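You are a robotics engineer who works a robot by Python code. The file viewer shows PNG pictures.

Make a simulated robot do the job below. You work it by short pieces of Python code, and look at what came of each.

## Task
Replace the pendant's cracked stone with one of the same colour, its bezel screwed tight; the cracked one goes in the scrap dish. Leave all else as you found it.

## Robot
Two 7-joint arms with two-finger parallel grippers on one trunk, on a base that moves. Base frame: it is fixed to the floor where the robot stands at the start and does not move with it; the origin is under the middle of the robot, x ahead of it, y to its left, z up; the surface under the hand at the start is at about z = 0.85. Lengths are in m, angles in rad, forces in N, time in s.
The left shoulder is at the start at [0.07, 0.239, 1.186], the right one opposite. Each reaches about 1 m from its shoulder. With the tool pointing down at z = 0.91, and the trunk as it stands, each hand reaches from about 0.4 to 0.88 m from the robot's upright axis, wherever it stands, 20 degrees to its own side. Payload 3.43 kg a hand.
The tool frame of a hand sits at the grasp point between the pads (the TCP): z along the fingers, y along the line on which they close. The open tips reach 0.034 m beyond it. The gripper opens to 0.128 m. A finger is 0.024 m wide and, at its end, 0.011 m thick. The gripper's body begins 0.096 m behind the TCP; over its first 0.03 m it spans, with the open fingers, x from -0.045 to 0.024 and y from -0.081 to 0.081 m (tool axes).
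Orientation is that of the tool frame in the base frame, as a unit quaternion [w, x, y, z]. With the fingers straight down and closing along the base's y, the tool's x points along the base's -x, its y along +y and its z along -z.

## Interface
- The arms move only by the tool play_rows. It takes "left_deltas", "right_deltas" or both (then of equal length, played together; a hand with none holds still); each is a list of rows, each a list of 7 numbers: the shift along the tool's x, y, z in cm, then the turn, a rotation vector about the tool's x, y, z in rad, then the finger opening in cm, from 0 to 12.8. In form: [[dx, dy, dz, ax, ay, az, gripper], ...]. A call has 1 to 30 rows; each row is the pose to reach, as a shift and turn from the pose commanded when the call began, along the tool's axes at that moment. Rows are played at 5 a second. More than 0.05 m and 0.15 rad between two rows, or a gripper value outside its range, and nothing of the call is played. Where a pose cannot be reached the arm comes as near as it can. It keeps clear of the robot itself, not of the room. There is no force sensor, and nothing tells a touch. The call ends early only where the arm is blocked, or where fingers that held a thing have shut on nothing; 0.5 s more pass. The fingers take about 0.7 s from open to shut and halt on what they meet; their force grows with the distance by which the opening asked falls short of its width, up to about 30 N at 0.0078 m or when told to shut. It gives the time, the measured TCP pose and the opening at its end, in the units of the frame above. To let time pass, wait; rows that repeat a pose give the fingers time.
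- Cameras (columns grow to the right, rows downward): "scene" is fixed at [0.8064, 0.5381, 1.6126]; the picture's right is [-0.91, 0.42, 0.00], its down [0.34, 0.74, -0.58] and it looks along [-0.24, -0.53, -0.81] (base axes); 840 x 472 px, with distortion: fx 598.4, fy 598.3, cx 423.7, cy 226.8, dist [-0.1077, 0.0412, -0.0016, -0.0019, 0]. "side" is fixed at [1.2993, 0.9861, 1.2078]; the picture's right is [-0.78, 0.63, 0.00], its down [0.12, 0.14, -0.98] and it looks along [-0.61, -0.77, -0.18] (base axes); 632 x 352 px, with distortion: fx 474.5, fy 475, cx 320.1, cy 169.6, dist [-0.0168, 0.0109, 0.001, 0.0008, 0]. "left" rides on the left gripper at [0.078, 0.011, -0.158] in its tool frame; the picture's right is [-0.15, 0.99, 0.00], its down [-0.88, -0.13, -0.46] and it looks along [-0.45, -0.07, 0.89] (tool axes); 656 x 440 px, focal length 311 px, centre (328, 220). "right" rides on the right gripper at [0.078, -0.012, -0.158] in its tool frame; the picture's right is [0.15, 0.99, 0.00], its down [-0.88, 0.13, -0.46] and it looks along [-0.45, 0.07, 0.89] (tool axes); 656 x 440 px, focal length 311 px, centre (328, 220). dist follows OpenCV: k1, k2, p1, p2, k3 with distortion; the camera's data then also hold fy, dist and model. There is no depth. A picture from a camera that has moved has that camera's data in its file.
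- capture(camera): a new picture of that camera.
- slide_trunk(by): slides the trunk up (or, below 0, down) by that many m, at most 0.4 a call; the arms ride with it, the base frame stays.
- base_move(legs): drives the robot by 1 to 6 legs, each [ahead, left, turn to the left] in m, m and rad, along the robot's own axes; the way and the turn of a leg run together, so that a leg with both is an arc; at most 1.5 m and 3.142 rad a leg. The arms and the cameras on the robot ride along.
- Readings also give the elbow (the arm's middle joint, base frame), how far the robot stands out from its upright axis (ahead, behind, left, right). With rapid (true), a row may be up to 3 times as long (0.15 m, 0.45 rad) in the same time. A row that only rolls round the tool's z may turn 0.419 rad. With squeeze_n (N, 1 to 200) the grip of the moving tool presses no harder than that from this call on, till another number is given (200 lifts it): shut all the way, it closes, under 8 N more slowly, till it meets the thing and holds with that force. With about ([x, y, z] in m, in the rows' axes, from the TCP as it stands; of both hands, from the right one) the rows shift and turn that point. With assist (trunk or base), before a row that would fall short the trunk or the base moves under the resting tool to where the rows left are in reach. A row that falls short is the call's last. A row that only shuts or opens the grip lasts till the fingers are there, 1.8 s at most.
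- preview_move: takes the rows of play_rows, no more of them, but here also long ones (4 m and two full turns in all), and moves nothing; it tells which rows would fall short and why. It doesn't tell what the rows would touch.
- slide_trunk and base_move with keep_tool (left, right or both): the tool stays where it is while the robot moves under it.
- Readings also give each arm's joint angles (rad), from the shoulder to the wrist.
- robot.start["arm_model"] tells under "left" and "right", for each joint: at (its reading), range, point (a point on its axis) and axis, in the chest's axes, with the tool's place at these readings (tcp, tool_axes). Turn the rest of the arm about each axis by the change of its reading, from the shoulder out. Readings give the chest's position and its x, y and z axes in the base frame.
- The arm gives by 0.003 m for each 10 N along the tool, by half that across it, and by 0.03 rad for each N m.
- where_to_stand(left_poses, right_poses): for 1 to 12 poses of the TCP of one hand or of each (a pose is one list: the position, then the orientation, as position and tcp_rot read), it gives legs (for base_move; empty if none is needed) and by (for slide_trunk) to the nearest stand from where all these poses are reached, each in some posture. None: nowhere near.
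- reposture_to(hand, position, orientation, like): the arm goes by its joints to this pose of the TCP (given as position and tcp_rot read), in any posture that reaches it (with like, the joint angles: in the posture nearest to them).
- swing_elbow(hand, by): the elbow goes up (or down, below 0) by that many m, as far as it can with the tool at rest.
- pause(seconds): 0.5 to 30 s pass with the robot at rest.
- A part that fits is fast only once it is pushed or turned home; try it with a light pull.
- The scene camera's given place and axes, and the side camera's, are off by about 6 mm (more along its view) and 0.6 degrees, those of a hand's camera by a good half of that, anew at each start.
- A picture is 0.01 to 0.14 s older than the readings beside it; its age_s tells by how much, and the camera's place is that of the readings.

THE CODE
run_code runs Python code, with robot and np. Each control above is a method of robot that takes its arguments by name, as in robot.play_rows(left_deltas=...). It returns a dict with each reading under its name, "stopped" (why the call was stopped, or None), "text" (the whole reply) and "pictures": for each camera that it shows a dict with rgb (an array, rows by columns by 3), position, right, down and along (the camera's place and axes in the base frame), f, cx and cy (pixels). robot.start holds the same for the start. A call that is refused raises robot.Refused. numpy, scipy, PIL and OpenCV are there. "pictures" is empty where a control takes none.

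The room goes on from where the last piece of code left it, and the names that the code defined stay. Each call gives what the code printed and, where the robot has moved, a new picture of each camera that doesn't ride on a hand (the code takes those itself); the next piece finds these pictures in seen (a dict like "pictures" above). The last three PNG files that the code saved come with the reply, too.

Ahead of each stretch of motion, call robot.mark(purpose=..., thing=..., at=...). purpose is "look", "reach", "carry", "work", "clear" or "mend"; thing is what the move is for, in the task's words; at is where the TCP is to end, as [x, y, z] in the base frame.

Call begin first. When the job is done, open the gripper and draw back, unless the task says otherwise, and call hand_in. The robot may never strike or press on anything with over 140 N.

Request:
begin()

```text
The code runs in /workdir/runs/start0.
t: 0.0
left_position: [0.5834, 0.4291, 1.0528]
left_tcp_rot: [-0.001, 0.0, 1.0, -0.001]
left_width: 0.1278
left_joint angles: [1.407, 1.033, -1.038, 1.723, 1.541, -1.967, 0.661]
left_elbow: [0.3137, 0.5922, 1.1622]
right_position: [0.5162, -0.0763, 1.0785]
right_tcp_rot: [-0.001, 0.0, 1.0, 0.0]
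right_width: 0.1278
right_joint angles: [1.958, 0.48, -1.698, 1.955, -1.234, 1.496, -1.7]
right_elbow: [0.4394, -0.4104, 1.3316]
trunk travel left (down, up): [-0.666, 0.274]
robot x, y, heading: [0.0041, -0.0029, -0.003]
stands out: [0.641, 0.299, 0.677, 0.475]
chest position: [0.0059, 0.001, 1.1845]
chest axes: [[1.0, 0.0, -0.0041], [0.0, 1.0, -0.0012], [0.0041, 0.0012, 1.0]]
at 0 s; pictures: scene, side
```

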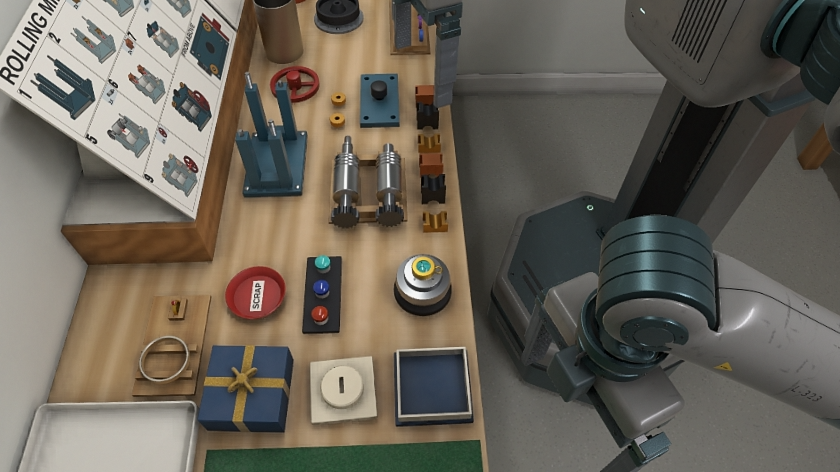

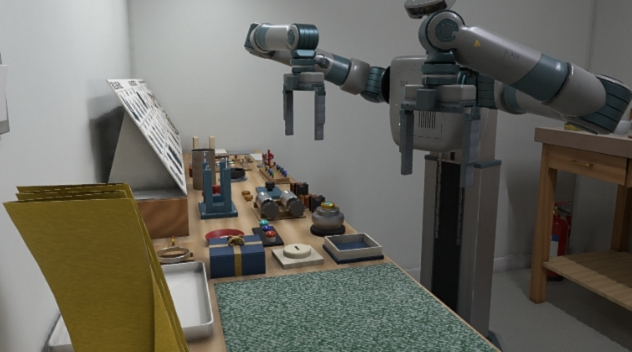

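```python
from PIL import Image
import cv2
print(robot.start.keys())
pics={}
for c in ['scene','side','left','right']:
    r=robot.capture(camera=c)
    p=r['pictures'][c]; pics[c]=p
    print(c,{k:v for k,v in p.items() if k!='rgb'})
Image.fromarray(pics['left']['rgb']).resize((1312,880),Image.LANCZOS).save('l.png')
Image.fromarray(pics['right']['rgb']).resize((1312,880),Image.LANCZOS).save('r.png')
Image.fromarray(pics['scene']['rgb']).crop((210,230,470,350)).resize((1560,720),Image.LANCZOS).save('s.png')
print(robot.start['arm_model'])
```

```text
dict_keys(['stopped', 'text', 't', 'left_position', 'left_tcp_rot', 'left_width', 'left_joint angles', 'left_elbow', 'right_position', 'right_tcp_rot', 'right_width', 'right_joint angles', 'right_elbow', 'trunk travel left (down, up)', 'robot x, y, heading', 'stands out', 'chest position', 'chest axes', 'pictures', 'arm_model'])
scene {'position': array([0.8064, 0.5381, 1.6126]), 'right': array([-0.9075,  0.42  ,  0.    ]), 'down': array([ 0.3422,  0.7394, -0.5799]), 'along': array([-0.2436, -0.5262, -0.8147]), 'f': 598.4, 'cx': 423.7, 'cy': 226.8, 'fy': 598.3, 'dist': array([-0.1077,  0.0412, -0.0016, -0.0019,  0.    ]), 'model': 'radial', 'age_s': 0.069}
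side {'position': array([1.2993, 0.9861, 1.2078]), 'right': array([-0.7801,  0.6256,  0.    ]), 'down': array([ 0.1153,  0.1437, -0.9829]), 'along': array([-0.6149, -0.7668, -0.1842]), 'f': 474.5, 'cx': 320.1, 'cy': 169.6, 'fy': 475.0, 'dist': array([-0.0168,  0.0109,  0.001 ,  0.0008,  0.    ]), 'model': 'radial', 'age_s': 0.074}
left {'position': array([0.5039, 0.4405, 1.2108]), 'right': array([ 0.1453,  0.9893, -0.001 ]), 'down': array([ 0.8816, -0.1291,  0.4539]), 'along': array([ 0.449 , -0.0668, -0.891 ]), 'f': 311.2, 'cx': 328.0, 'cy': 220.0, 'age_s': 0.094}
right {'position': array([ 0.4381, -0.088 ,  1.2364]), 'right': array([-0.1462,  0.9892, -0.    ]), 'down': array([0.8812, 0.1302, 0.4544]), 'along': array([ 0.4497,  0.0664, -0.8907]), 'f': 311.2, 'cx': 328.0, 'cy': 220.0, 'age_s': 0.081}
{'left': {'at': [1.40656, 1.03306, -1.03934, 1.72281, 1.5413, -1.96611, 0.66165], 'range': [[-1.15192, 2.96706], [-0.40143, 2.56563], [-2.56563, 2.56563], [0.03491, 2.51327], [-2.86234, 2.86234], [-2.00713, 2.00713], [-3.00197, 3.00197]], 'point': [[0.0652, 0.1619, 0.0008], [0.0652, 0.2381, 0.0009], [0.1302, 0.3485, -0.0095], [0.3083, 0.5916, -0.0212], [0.4068, 0.5561, 0.02], [0.5729, 0.4263, 0.1092], [0.5733, 0.4264, 0.0542]], 'axis': [[0.0, -1.0, -0.0012], [0.1595, -0.0011, 0.9872], [-0.5056, -0.859, 0.0807], [0.2922, -0.2585, -0.9207], [-0.7259, 0.5669, -0.3895], [-0.6138, -0.7894, -0.0052], [-0.0069, -0.0011, 1.0]], 'slides': [False, False, False, False, False, False, False], 'tcp': [0.5746, 0.4266, -0.1268], 'tool_axes': [[-1.0, -0.0008, -0.0069], [-0.0008, 1.0, 0.0011], [0.0069, 0.0011, -1.0]]}, 'right': {'at': [1.95878, 0.47927, -1.69803, 1.95547, -1.23447, 1.49557, -1.69978], 'range': [[-1.15192, 2.96706], [-0.40143, 2.56563], [-2.56563, 2.56563], [0.03491, 2.51327],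 [-2.86234, 2.86234], [-2.00713, 2.00713], [-3.00197, 3.00197]], 'point': [[0.0652, -0.1647, 0.0004], [0.0652, -0.2408, 0.0003], [0.1706, -0.3001, 0.0438], [0.4319, -0.4098, 0.1472], [0.4763, -0.3065, 0.1504], [0.5059, -0.0801, 0.1337], [0.5063, -0.08, 0.0787]], 'axis': [[0.0, -1.0, -0.0012], [0.382, 0.0011, -0.9242], [0.82, -0.4615, 0.3384], [-0.3248, 0.1115, 0.9392], [0.129, 0.989, -0.0728], [-0.9916, 0.1288, -0.0069], [0.0072, 0.0014, -1.0]], 'slides': [False, False, False, False, False, False, False], 'tcp': [0.5076, -0.0798, -0.1023], 'tool_axes': [[-1.0, 0.0001, -0.0072], [0.0001, 1.0, 0.0014], [0.0072, 0.0014, -1.0]]}}
at 0 s; pictures: l.png, r.png, s.png
```

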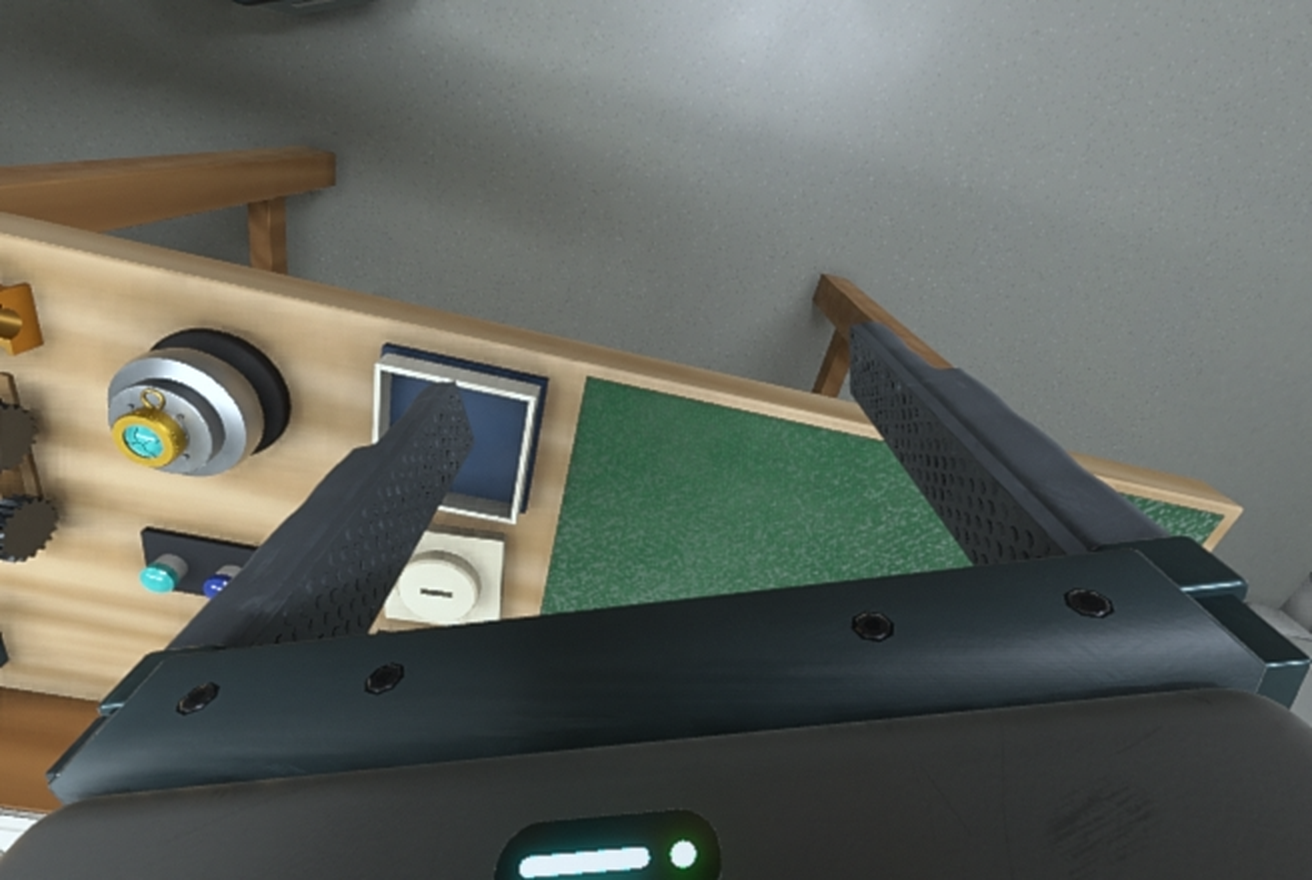

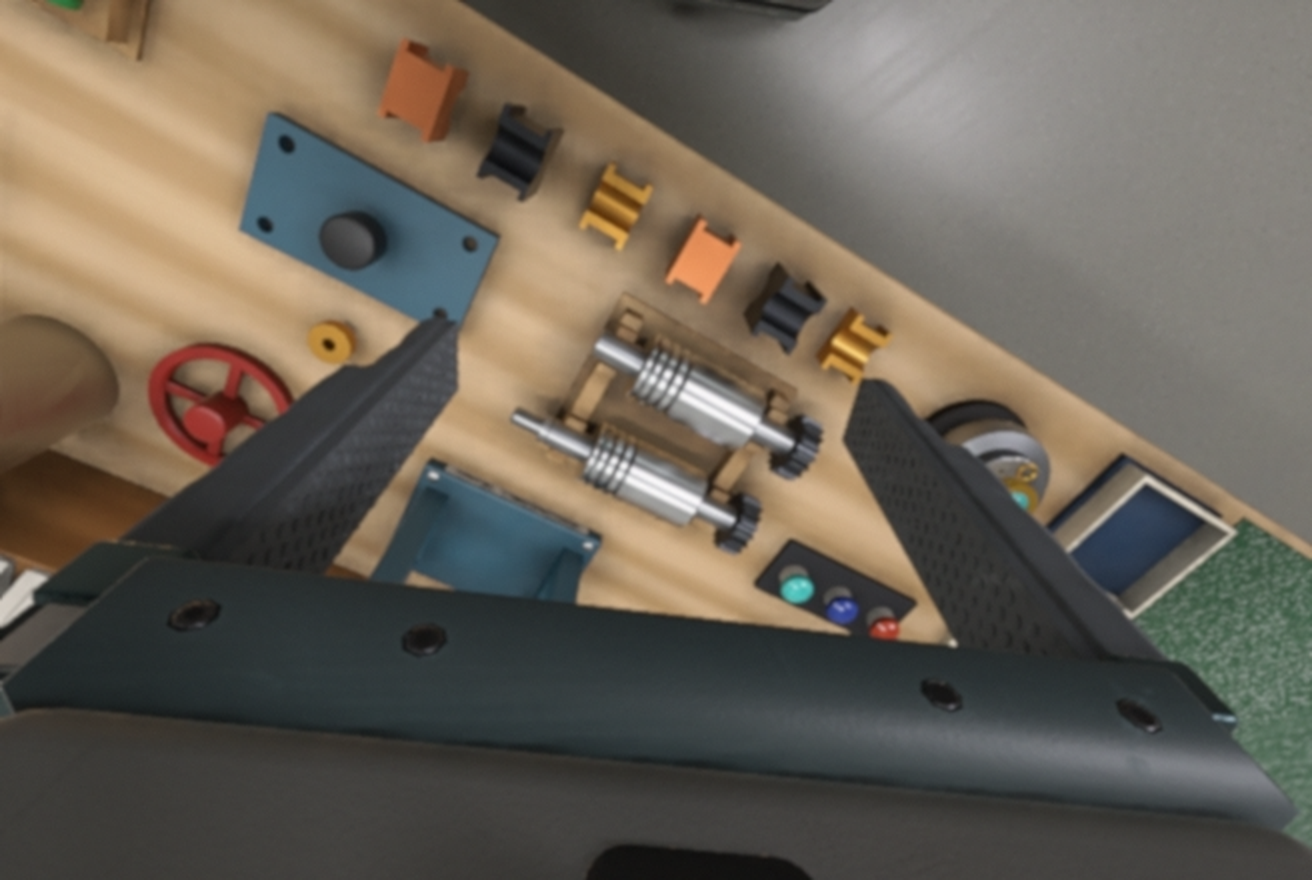

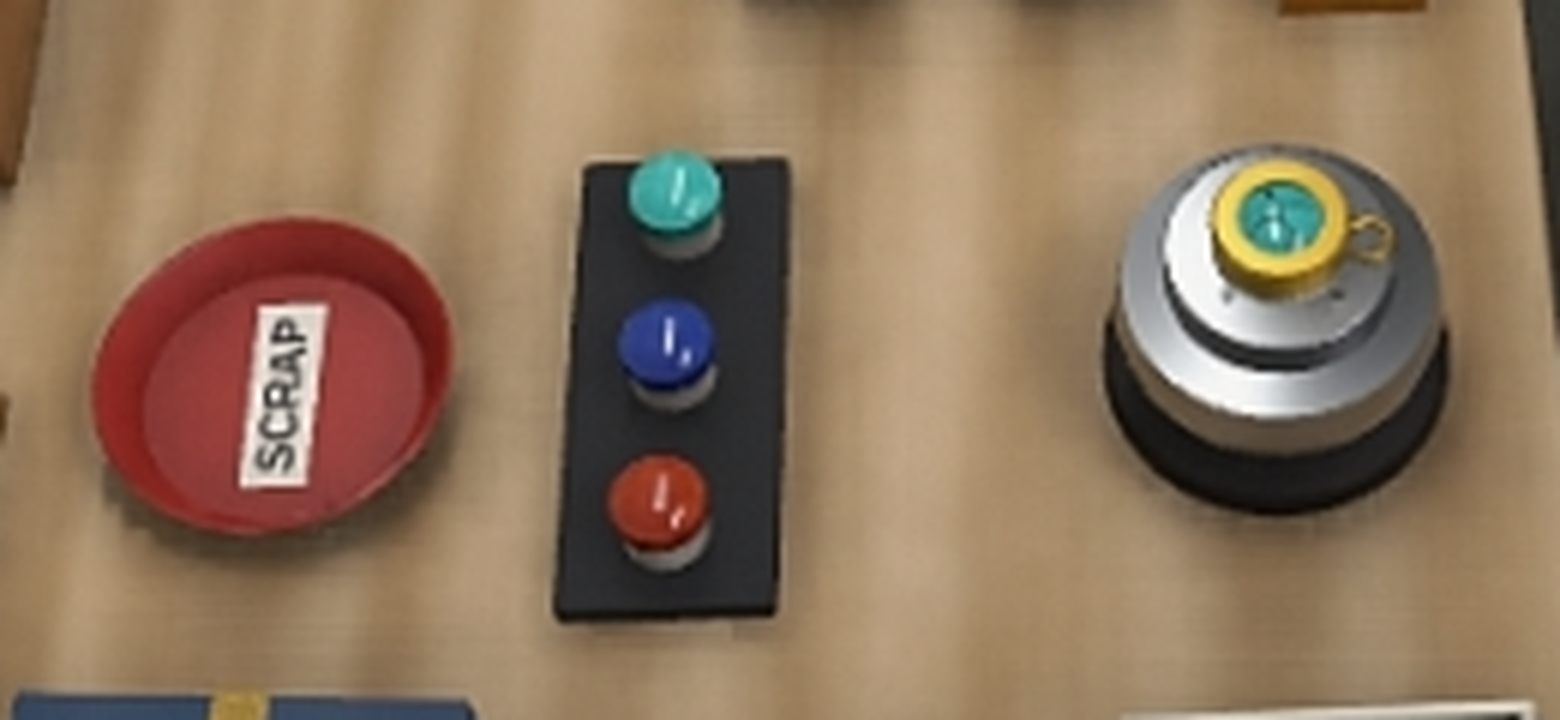

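```python
from scipy.spatial.transform import Rotation as Rot
def ray(p,u,v):
    if 'dist' in p:
        K=np.array([[p['f'],0,p['cx']],[0,p['fy'],p['cy']],[0,0,1]])
        x,y=cv2.undistortPoints(np.array([[[u,v]]],float),K,np.array(p['dist']))[0,0]
    else:
        x=(u-p['cx'])/p['f'];y=(v-p['cy'])/p['f']
    d=x*np.array(p['right'])+y*np.array(p['down'])+np.array(p['along'])
    return np.array(p['position']),d/np.linalg.norm(d)
def proj(p,X):
    X=np.atleast_2d(X)-p['position']
    c=np.stack([X@p['right'],X@p['down'],X@p['along']],1)
    if 'dist' in p:
        K=np.array([[p['f'],0,p['cx']],[0,p['fy'],p['cy']],[0,0,1]])
        return cv2.projectPoints(c,np.zeros(3),np.zeros(3),K,np.array(p['dist']))[0][:,0]
    return np.stack([p['cx']+p['f']*c[:,0]/c[:,2],p['cy']+p['f']*c[:,1]/c[:,2]],1)
def onz(p,u,v,z):
    o,d=ray(p,u,v);return o+d*(z-o[2])/d[2]
def tri(obs):
    A=np.zeros((3,3));b=np.zeros(3);rs=[ray(*o) for o in obs]
    for o,d in rs:
        M=np.eye(3)-np.outer(d,d);A+=M;b+=M@o
    X=np.linalg.solve(A,b)
    return X,[np.round(np.linalg.norm(np.cross(X-o,d)),4) for o,d in rs]
def crop(p,box,s,name,grid=10):
    from PIL import ImageDraw
    im=Image.fromarray(p['rgb']).crop(box).resize(((box[2]-box[0])*s,(box[3]-box[1])*s),Image.BICUBIC)
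    d=ImageDraw.Draw(im)
    for u in range(box[0],box[2]):
        if u%grid==0:
            x=(u-box[0]+.5)*s; d.line([(x,0),(x,8)],fill='yellow'); d.text((x+2,8),str(u),fill='yellow')
    for v in range(box[1],box[3]):
        if v%grid==0:
            y=(v-box[1]+.5)*s; d.line([(0,y),(8,y)],fill='yellow'); d.text((10,y-4),str(v),fill='yellow')
    if name: im.save(name)
    return im
crop(pics['left'],(40,150,160,310),7,'l.png')
crop(pics['side'],(195,190,360,260),9,'d.png')
crop(pics['scene'],(385,245,460,325),12,'s.png')
```

```text
at 0 s; pictures: l.png, d.png, s.png
```

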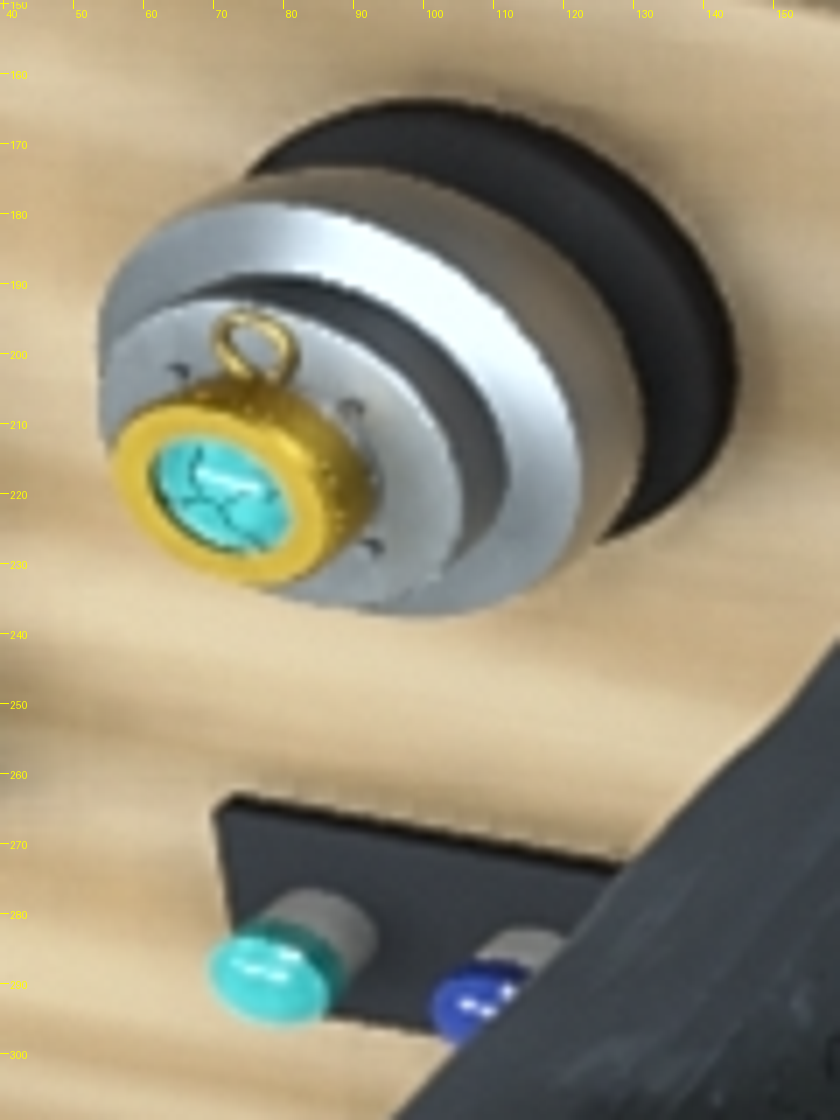

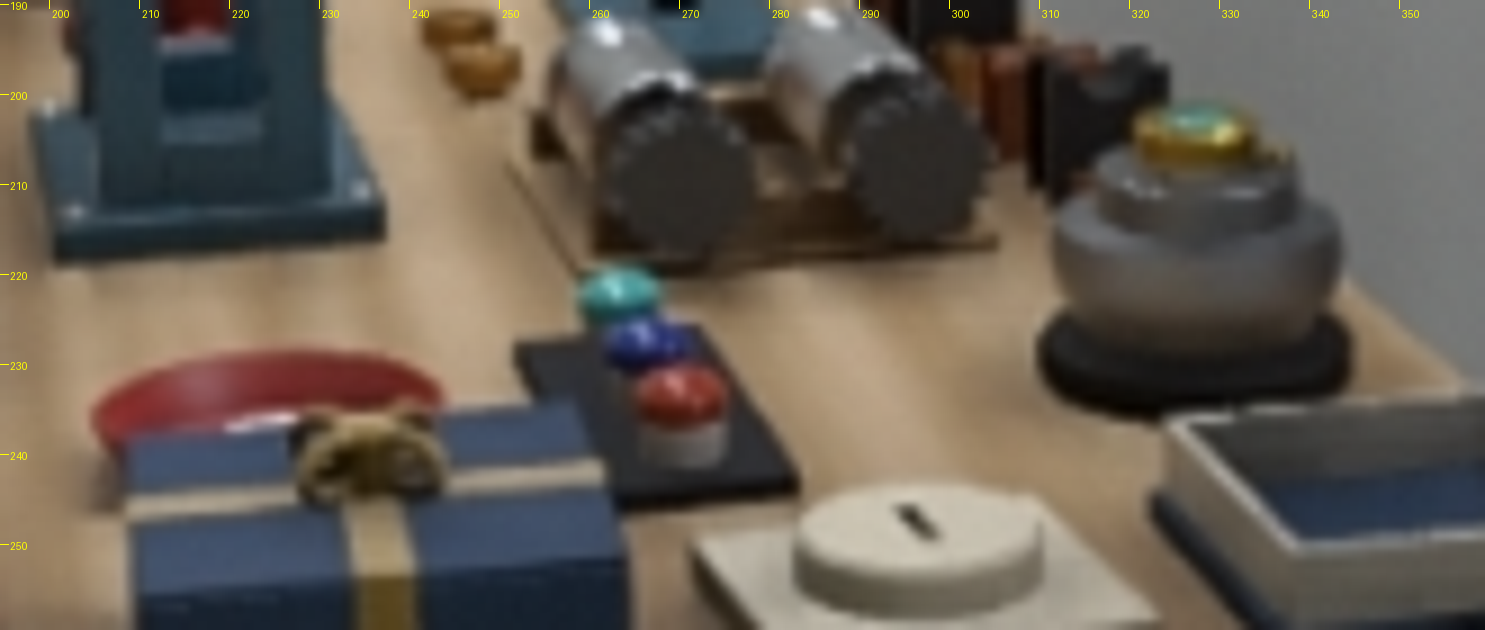

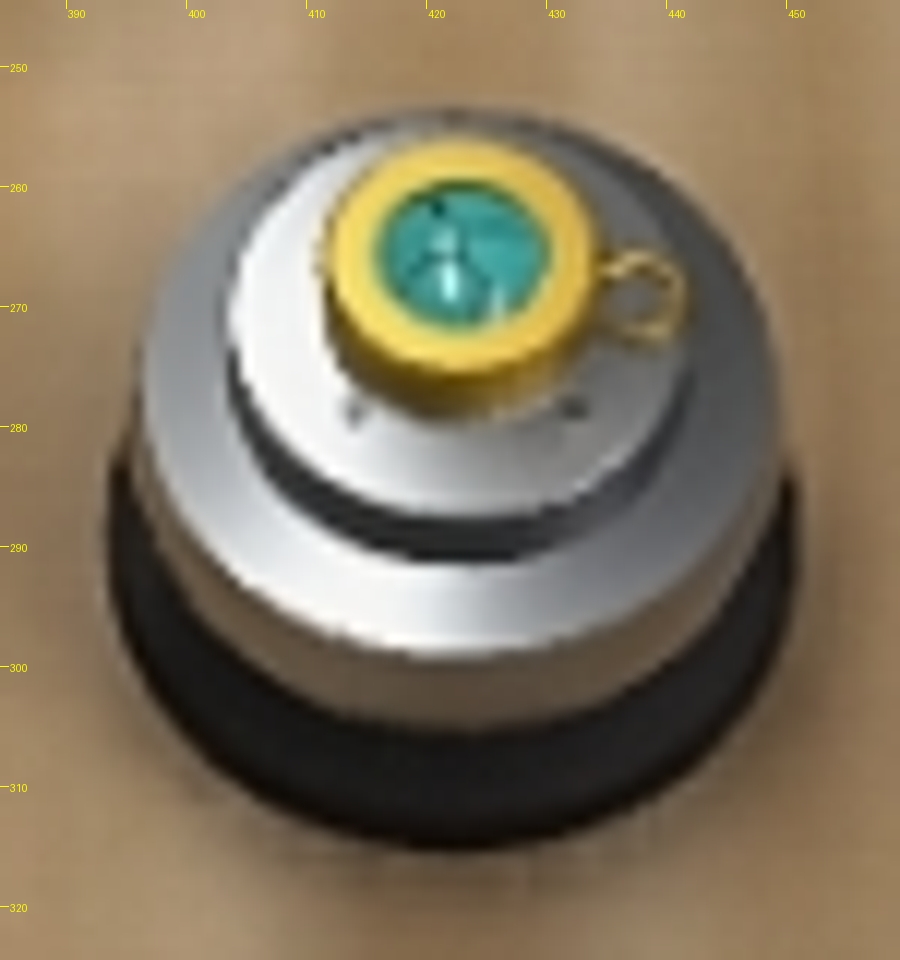

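```python
P=pics
print('bezel',tri([(P['scene'],422.9,265.6),(P['side'],327.2,203.2),(P['left'],71,220),(P['right'],509.5,249.5)]))
print('bezel',tri([(P['scene'],422.9,265.6),(P['side'],327.2,203.2),(P['left'],71,220)]))
print('teal',tri([(P['scene'],322.2,261.6),(P['side'],263.4,222),(P['left'],78.3,288.5),(P['right'],398,294)]))
print('blue',tri([(P['scene'],320.7,286.7),(P['side'],266.5,227.5),(P['right'],421,304.7)]))
print('red',tri([(P['scene'],319.3,313),(P['side'],270.2,233.2),(P['right'],442,314)]))
print('dish',tri([(P['scene'],255,292.3),(P['side'],224.2,235)]))
for uv in [(307,256.5),(341.5,256),(339,331.5),(302.3,331.5)]: print(onz(P['scene'],*uv,0.855))
for uv in [(411.5,265.6),(434.3,265.6),(415.6,265.6),(430.2,265.6)]: print(onz(P['scene'],*uv,0.925))
for uv in [(314.5,262),(329.7,262)]: print(onz(P['scene'],*uv,0.875))
for uv in [(368,290),(368,245),(368,330),(455,150),(483,430)]: print(onz(P['scene'],*uv,0.85))
```

```text
bezel (array([0.61371515, 0.15332789, 0.92172769]), [np.float64(0.0145), np.float64(0.0047), np.float64(0.0028), np.float64(0.0092)])
bezel (array([0.61701611, 0.15265971, 0.92265245]), [np.float64(0.0113), np.float64(0.0066), np.float64(0.0062)])
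teal (array([0.7335208 , 0.05938114, 0.87500347]), [np.float64(0.013), np.float64(0.0068), np.float64(0.0049), np.float64(0.0051)])
blue (array([0.75117119, 0.09966739, 0.87643279]), [np.float64(0.0116), np.float64(0.0063), np.float64(0.0077)])
red (array([0.76613824, 0.13793614, 0.87555578]), [np.float64(0.0122), np.float64(0.0066), np.float64(0.0083)])
dish (array([0.84466248, 0.07168213, 0.87724066]), [np.float64(0.0069), np.float64(0.0069)])
[0.7624397  0.02488743 0.855     ]
[0.71474729 0.04583333 0.855     ]
[0.76153033 0.16146366 0.855     ]
[0.80815838 0.14026782 0.855     ]
[0.64272652 0.14540341 0.925     ]
[0.61481657 0.15832934 0.925     ]
[0.63770751 0.14772595 0.925     ]
[0.61983573 0.15600289 0.925     ]
[0.75664575 0.0520975  0.875     ]
[0.73643896 0.06137889 0.875     ]
[0.6995537  0.11413506 0.85      ]
[0.67020262 0.04079749 0.85      ]
[0.72346748 0.17371676 0.85      ]
[ 0.46104356 -0.07932311  0.85      ]
[0.64326114 0.36612578 0.85      ]
at 0 s; pictures: none, as the robot has not moved
```

```python
def cap(c,n=1):
    rs=[robot.capture(camera=c) for _ in range(n)]
    p=dict(rs[-1]['pictures'][c]); p['rgb']=np.mean([r['pictures'][c]['rgb'].astype(float) for r in rs],0).round().astype(np.uint8)
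    p['r']={k:v for k,v in rs[-1].items() if k not in('pictures',)}; p['cam']=c
    return p
P0={c:cap(c,4) for c in ['scene','side','left','right']}
print(P0['left']['r'])
def cat(ims,name):
    W=sum(i.width for i in ims);H=max(i.height for i in ims);o=Image.new('RGB',(W,H));x=0
    for i in ims:o.paste(i,(x,0));x+=i.width
    o.save(name)
cat([crop(P0['left'],(180,175,255,260),10,None),crop(P0['left'],(410,145,485,230),10,None)],'l.png')
cat([crop(P0['right'],(170,145,245,230),10,None),crop(P0['right'],(405,175,480,260),10,None)],'r.png')
cat([crop(P0['side'],(270,60,340,150),8,None),crop(P0['side'],(390,90,490,200),8,None)],'d.png')
for h in ['left','right']:
    r=P0[h]['r'];q=r[h+'_tcp_rot'];R=Rot.from_quat([*q[1:],q[0]]);t=np.array(r[h+'_position'])
    for s in(-1,1):
        print(h,s,proj(P0[h],t+R.apply([[x,s*y,0.034] for x in(0.012,0,-0.012) for y in(0.064,0.075)])).round(1).tolist())
```

```text
{'stopped': None, 'text': 'taken', 'taken': ''}
Traceback (most recent call last):
  File "code4", line 17, in <module>
    r=P0[h]['r'];q=r[h+'_tcp_rot'];R=Rot.from_quat([*q[1:],q[0]]);t=np.array(r[h+'_position'])
                   ~^^^^^^^^^^^^^^
KeyError: 'left_tcp_rot'
at 0 s; pictures: l.png, r.png, d.png
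```

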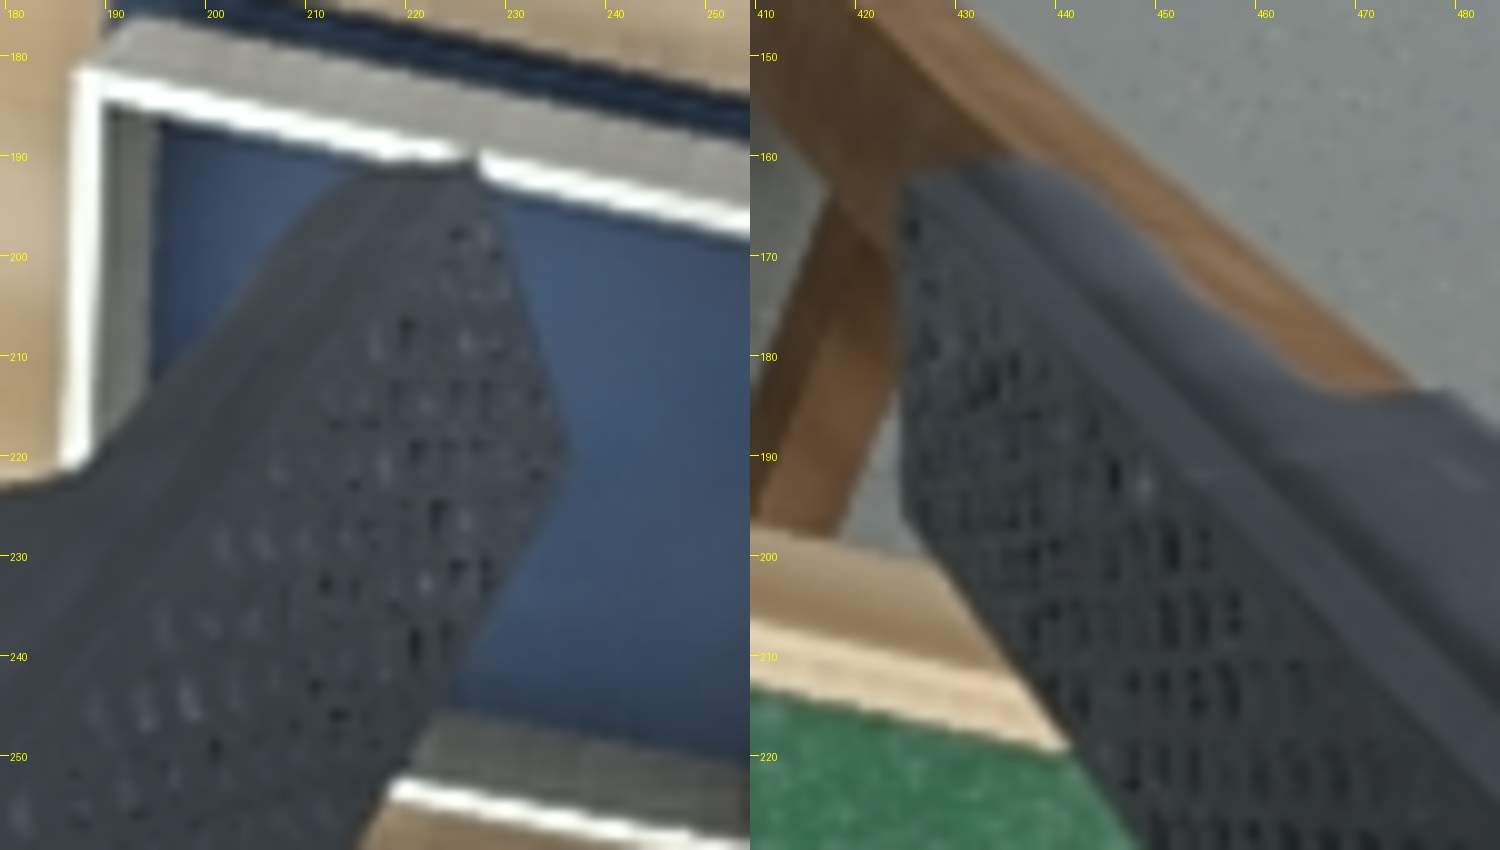

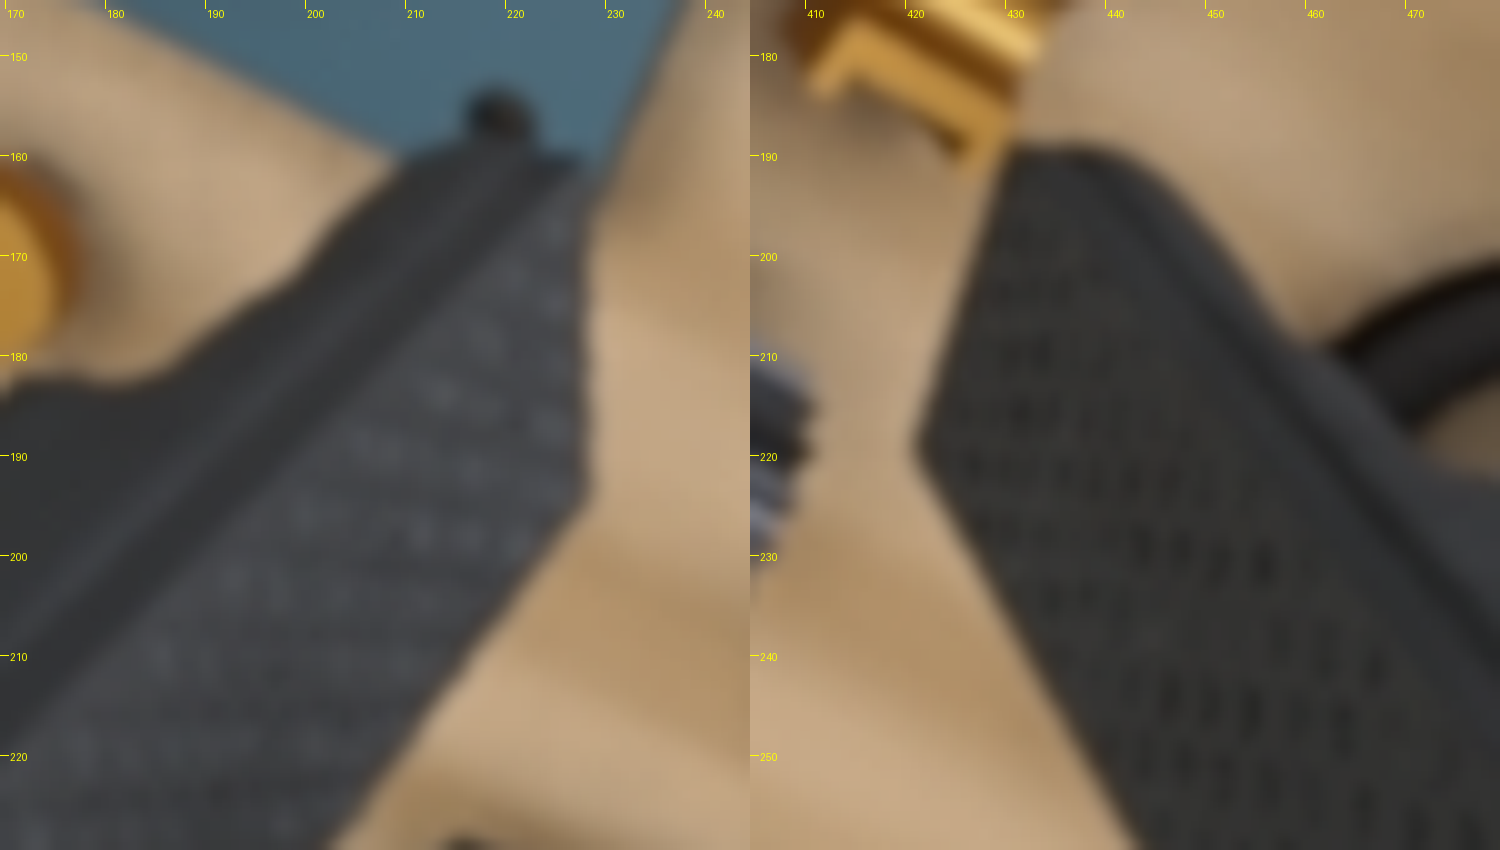

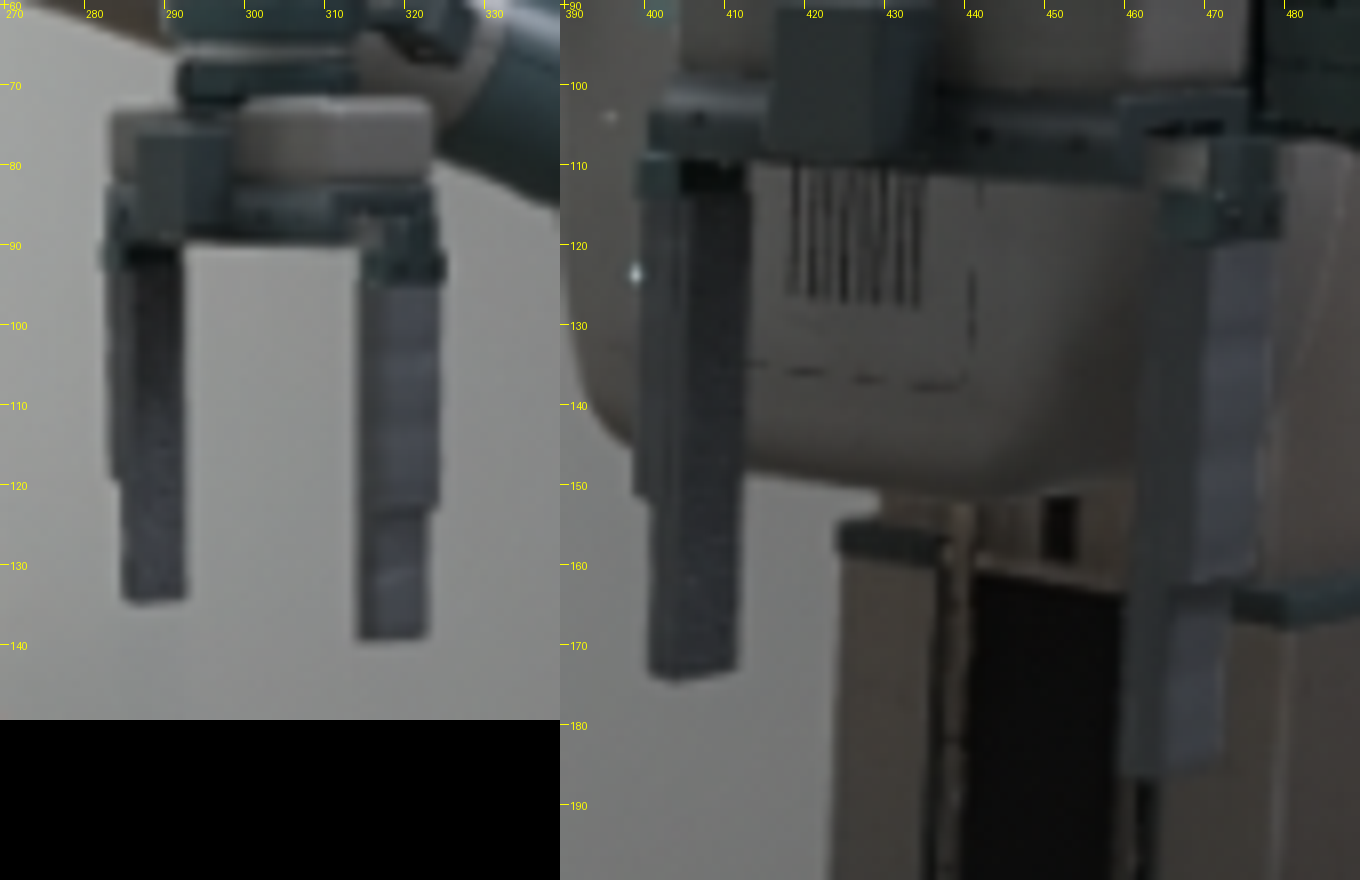

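```python
state={k:v for k,v in robot.start.items() if k not in('pictures','arm_model')}
def pose(h,r=None):
    r=r or state;q=r[h+'_tcp_rot'];return np.array(r[h+'_position']),Rot.from_quat([*q[1:],q[0]])
def cap(c,n=1):
    rs=[robot.capture(camera=c) for _ in range(n)]
    p=dict(rs[-1]['pictures'][c]); p['rgb']=np.mean([r['pictures'][c]['rgb'].astype(float) for r in rs],0).round().astype(np.uint8)
    p['r']=dict(state); p['cam']=c
    return p
for c in P0: P0[c]['r']=dict(state)
for h in ['left','right']:
    t,R=pose(h);print(h,t,state[h+'_tcp_rot'])
    p=P0[h]
    print('cam in tool',R.inv().apply(p['position']-t),R.inv().apply([p['right'],p['down'],p['along']]).round(4))
    for s in(-1,1):
        X=t+R.apply([[x,s*y,0.034] for y in(0.064,0.075) for x in(0.012,-0.012)])
        print(h,s,proj(P0[h],X).round(1).tolist(),'side',proj(P0['side'],X).round(1).tolist(),'scene',proj(P0['scene'],X).round(1).tolist())
RD=Rot.from_quat([0,1,0,0])
def Rz(a): return Rot.from_rotvec([0,0,a])*RD   # a = yaw about base z (CCW from above)
cmd={h:pose(h) for h in['left','right']}
def rows(h,poses):
    t,R=cmd[h];out=[]
    for p,Q,g in poses:
        out.append([*(R.inv().apply(np.array(p)-t)*100),*(R.inv()*Q).as_rotvec(),g*100])
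    return [[float(x) for x in r] for r in out]
for h in['left','right']:
  for tgt in [(0.615,0.153,0.95),(0.735,0.06,0.905),(0.845,0.075,0.895)]:
    r=robot.preview_move(**{h+'_deltas':rows(h,[(tgt,Rz(0),0.05)])});print(h,tgt,r['text'])
```

```text
left [0.5834 0.4291 1.0528] [-0.001, 0.0, 1.0, -0.001]
cam in tool [ 0.07981586  0.01108414 -0.15786317] [[-0.1453  0.9893 -0.0013]
 [-0.8807 -0.13   -0.4554]
 [-0.4508 -0.065   0.8902]]
left -1 [[230.4, 193.0], [240.3, 224.7], [214.4, 195.3], [225.0, 226.7]] side [[408.9, 175.8], [400.8, 177.3], [404.7, 174.9], [396.7, 176.4]] scene [[555.2, 353.8], [536.0, 362.9], [549.9, 345.3], [530.7, 354.2]]
left 1 [[425.4, 165.7], [425.6, 200.0], [442.9, 163.3], [442.2, 197.8]] side [[463.1, 186.8], [455.1, 188.7], [468.3, 187.8], [460.3, 189.8]] scene [[623.2, 463.5], [602.7, 474.7], [629.5, 473.9], [609.0, 485.3]]
right [ 0.5162 -0.0763  1.0785] [-0.001, 0.0, 1.0, 0.0]
cam in tool [ 0.07841564 -0.0117     -0.15774348] [[ 1.462e-01  9.892e-01  3.000e-04]
 [-8.803e-01  1.302e-01 -4.562e-01]
 [-4.515e-01  6.640e-02  8.898e-01]]
right -1 [[231.1, 163.5], [230.9, 198.0], [213.5, 161.0], [214.2, 195.8]] side [[291.2, 137.6], [284.4, 138.3], [289.0, 137.3], [282.2, 137.9]] scene [[416.5, 43.8], [401.9, 48.0], [413.5, 39.7], [399.0, 43.8]]
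right 1 [[426.7, 191.0], [416.7, 222.8], [442.8, 193.3], [432.0, 224.9]] side [[318.5, 142.0], [311.5, 142.7], [321.1, 142.4], [314.0, 143.1]] scene [[454.7, 96.3], [439.2, 101.3], [458.3, 101.3], [442.7, 106.3]]
left (0.615, 0.153, 0.95) every row is in reach
left (0.735, 0.06, 0.905) every row is in reach
left (0.845, 0.075, 0.895) left hand would fall short: row 1 (row 1: the arm is stretched; short by 0.036 m and 0.0 rad; no clear posture reaches the last pose from here; it does with the base 0.1 m ahead and 0.0 to the left; it does with the tool turned by [0.0, -0.524, 0.0] rad about the base axes; with assist the robot looks for a place from which the rows are in reach)
right (0.615, 0.153, 0.95) every row is in reach
right (0.735, 0.06, 0.905) every row is in reach
right (0.845, 0.075, 0.895) right hand would fall short: row 1 (row 1: the arm is stretched; short by 0.075 m and 0.0 rad; no clear posture reaches the last pose from here; it does with the base 0.2 m ahead and 0.0 to the left; with assist the robot looks for a place from which the rows are in reach)
at 0 s; pictures: scene, side
```

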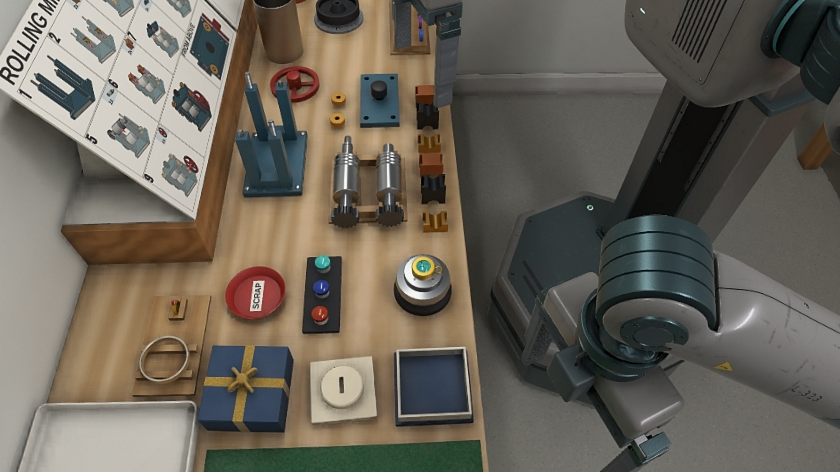

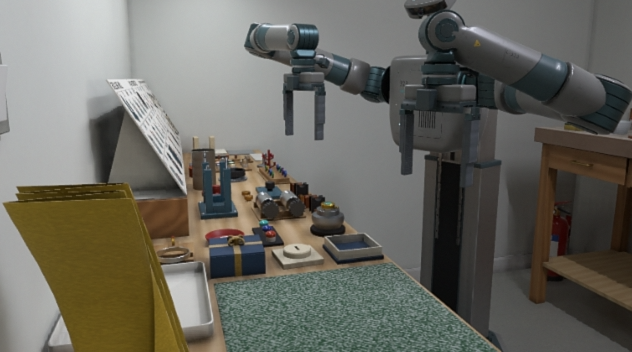

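```python
for z in(0.1,0.2,0.3):
    print(z,[onz(P['scene'],*uv,z)[:2].round(3).tolist() for uv in[(491,290),(518,216),(585,191),(523,378)]])
print('leg feet',onz(P['left'],165,83,0),onz(P['left'],412,142,0))
print('table edge',[onz(P['right'],*uv,0.85).round(3) for uv in[(232,0),(450,145),(620,250)]])
print('sign corner',tri([(P['scene'],195,219),(P['side'],187,193)]))
print('sign top corner',tri([(P['scene'],0,88),(P['side'],107,80)]))
print('block corner',tri([(P['scene'],212,261),(P['side'],188,235)]))
print('post top',tri([(P['scene'],272,122),(P['side'],226,160)]))
def q4(R):
    q=R.as_quat();return [float(q[3]),*map(float,q[:3])]
print(robot.where_to_stand(left_poses=[[0.845,0.075,0.895,*q4(Rz(0))],[0.845,0.075,0.95,*q4(Rz(0))],[0.615,0.153,0.95,*q4(Rz(0))]],right_poses=[[0.615,0.153,0.95,*q4(Rz(0))]]*3)['text'])
```

```text
0.1 [[0.272, -0.153], [0.067, -0.352], [-0.185, -0.347], [0.322, 0.119]]
0.2 [[0.307, -0.107], [0.116, -0.293], [-0.12, -0.289], [0.354, 0.147]]
0.3 [[0.342, -0.062], [0.164, -0.234], [-0.054, -0.23], [0.386, 0.175]]
leg feet [ 0.48700556 -0.14601223  0.        ] [0.82586855 0.72071188 0.        ]
table edge [array([ 0.397, -0.193,  0.85 ]), array([0.508, 0.075, 0.85 ]), array([0.619, 0.372, 0.85 ])]
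sign corner (array([ 0.88504301, -0.02091165,  0.96081908]), [np.float64(0.0058), np.float64(0.0058)])
sign top corner (array([ 1.01679971, -0.07457966,  1.20837496]), [np.float64(0.0025), np.float64(0.0025)])
block corner (array([ 0.89051217, -0.0160167 ,  0.86394257]), [np.float64(0.0062), np.float64(0.0062)])
post top (array([ 0.74156982, -0.10266775,  1.01049125]), [np.float64(0.0053), np.float64(0.0053)])
legs: [[0.225, 0.075, 0.0]]
by: 0.0
at 0 s; pictures: scene, side
```

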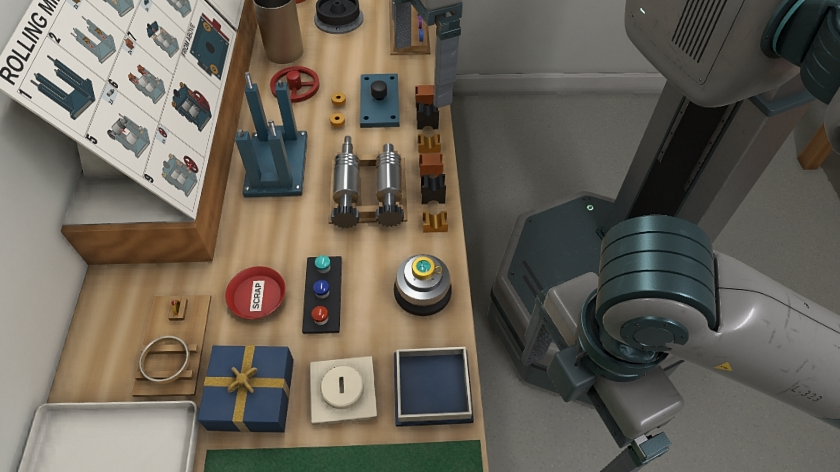

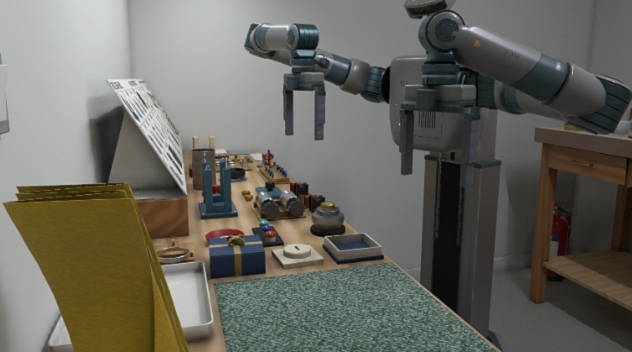

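```python
def upd(r):
    for k,v in r.items():
        if k!='pictures': state[k]=v
robot.mark(purpose='reach',thing='bezel',at=[0.616,-0.066,1.078])
r=robot.base_move(legs=[[0.10,0.01,0.0]]);upd(r);print(r['text'])
P1={c:cap(c,4) for c in ['scene','side','left','right']}
Image.fromarray(P1['left']['rgb']).resize((1312,880),Image.LANCZOS).save('l.png')
Image.fromarray(P1['right']['rgb']).resize((1312,880),Image.LANCZOS).save('r.png')
for h in ['left','right']:
    t,R=pose(h);p=P1[h]
    print('cam in tool',R.inv().apply(p['position']-t),R.inv().apply([p['right'],p['down'],p['along']]).round(4))
```

```text
t: 2.0
left_position: [0.683, 0.4388, 1.0552]
left_tcp_rot: [-0.001, 0.0, 1.0, -0.001]
left_width: 0.1278
left_joint angles: [1.407, 1.033, -1.038, 1.723, 1.543, -1.967, 0.661]
left_elbow: [0.417, 0.6055, 1.1636]
right_position: [0.617, -0.0675, 1.0799]
right_tcp_rot: [-0.001, 0.001, 1.0, 0.0]
right_width: 0.1278
right_joint angles: [1.958, 0.478, -1.698, 1.955, -1.234, 1.497, -1.7]
right_elbow: [0.5391, -0.3979, 1.3307]
trunk travel left (down, up): [-0.666, 0.274]
robot x, y, heading: [0.1002, 0.0109, -0.002]
stands out: [0.64, 0.299, 0.677, 0.475]
chest position: [0.1049, 0.0124, 1.1867]
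chest axes: [[1.0, -0.001, -0.0036], [0.001, 1.0, -0.0011], [0.0036, 0.0011, 1.0]]
cam in tool [ 0.07851407  0.01228593 -0.15696817] [[-1.467e-01  9.892e-01  5.000e-04]
 [-8.806e-01 -1.302e-01 -4.556e-01]
 [-4.506e-01 -6.730e-02  8.901e-01]]
cam in tool [ 0.08099168 -0.01166169 -0.15733831] [[ 0.1483  0.989   0.0014]
 [-0.8798  0.1326 -0.4566]
 [-0.4516  0.0665  0.8897]]
at 2 s; pictures: scene, side, l.png, r.png
```

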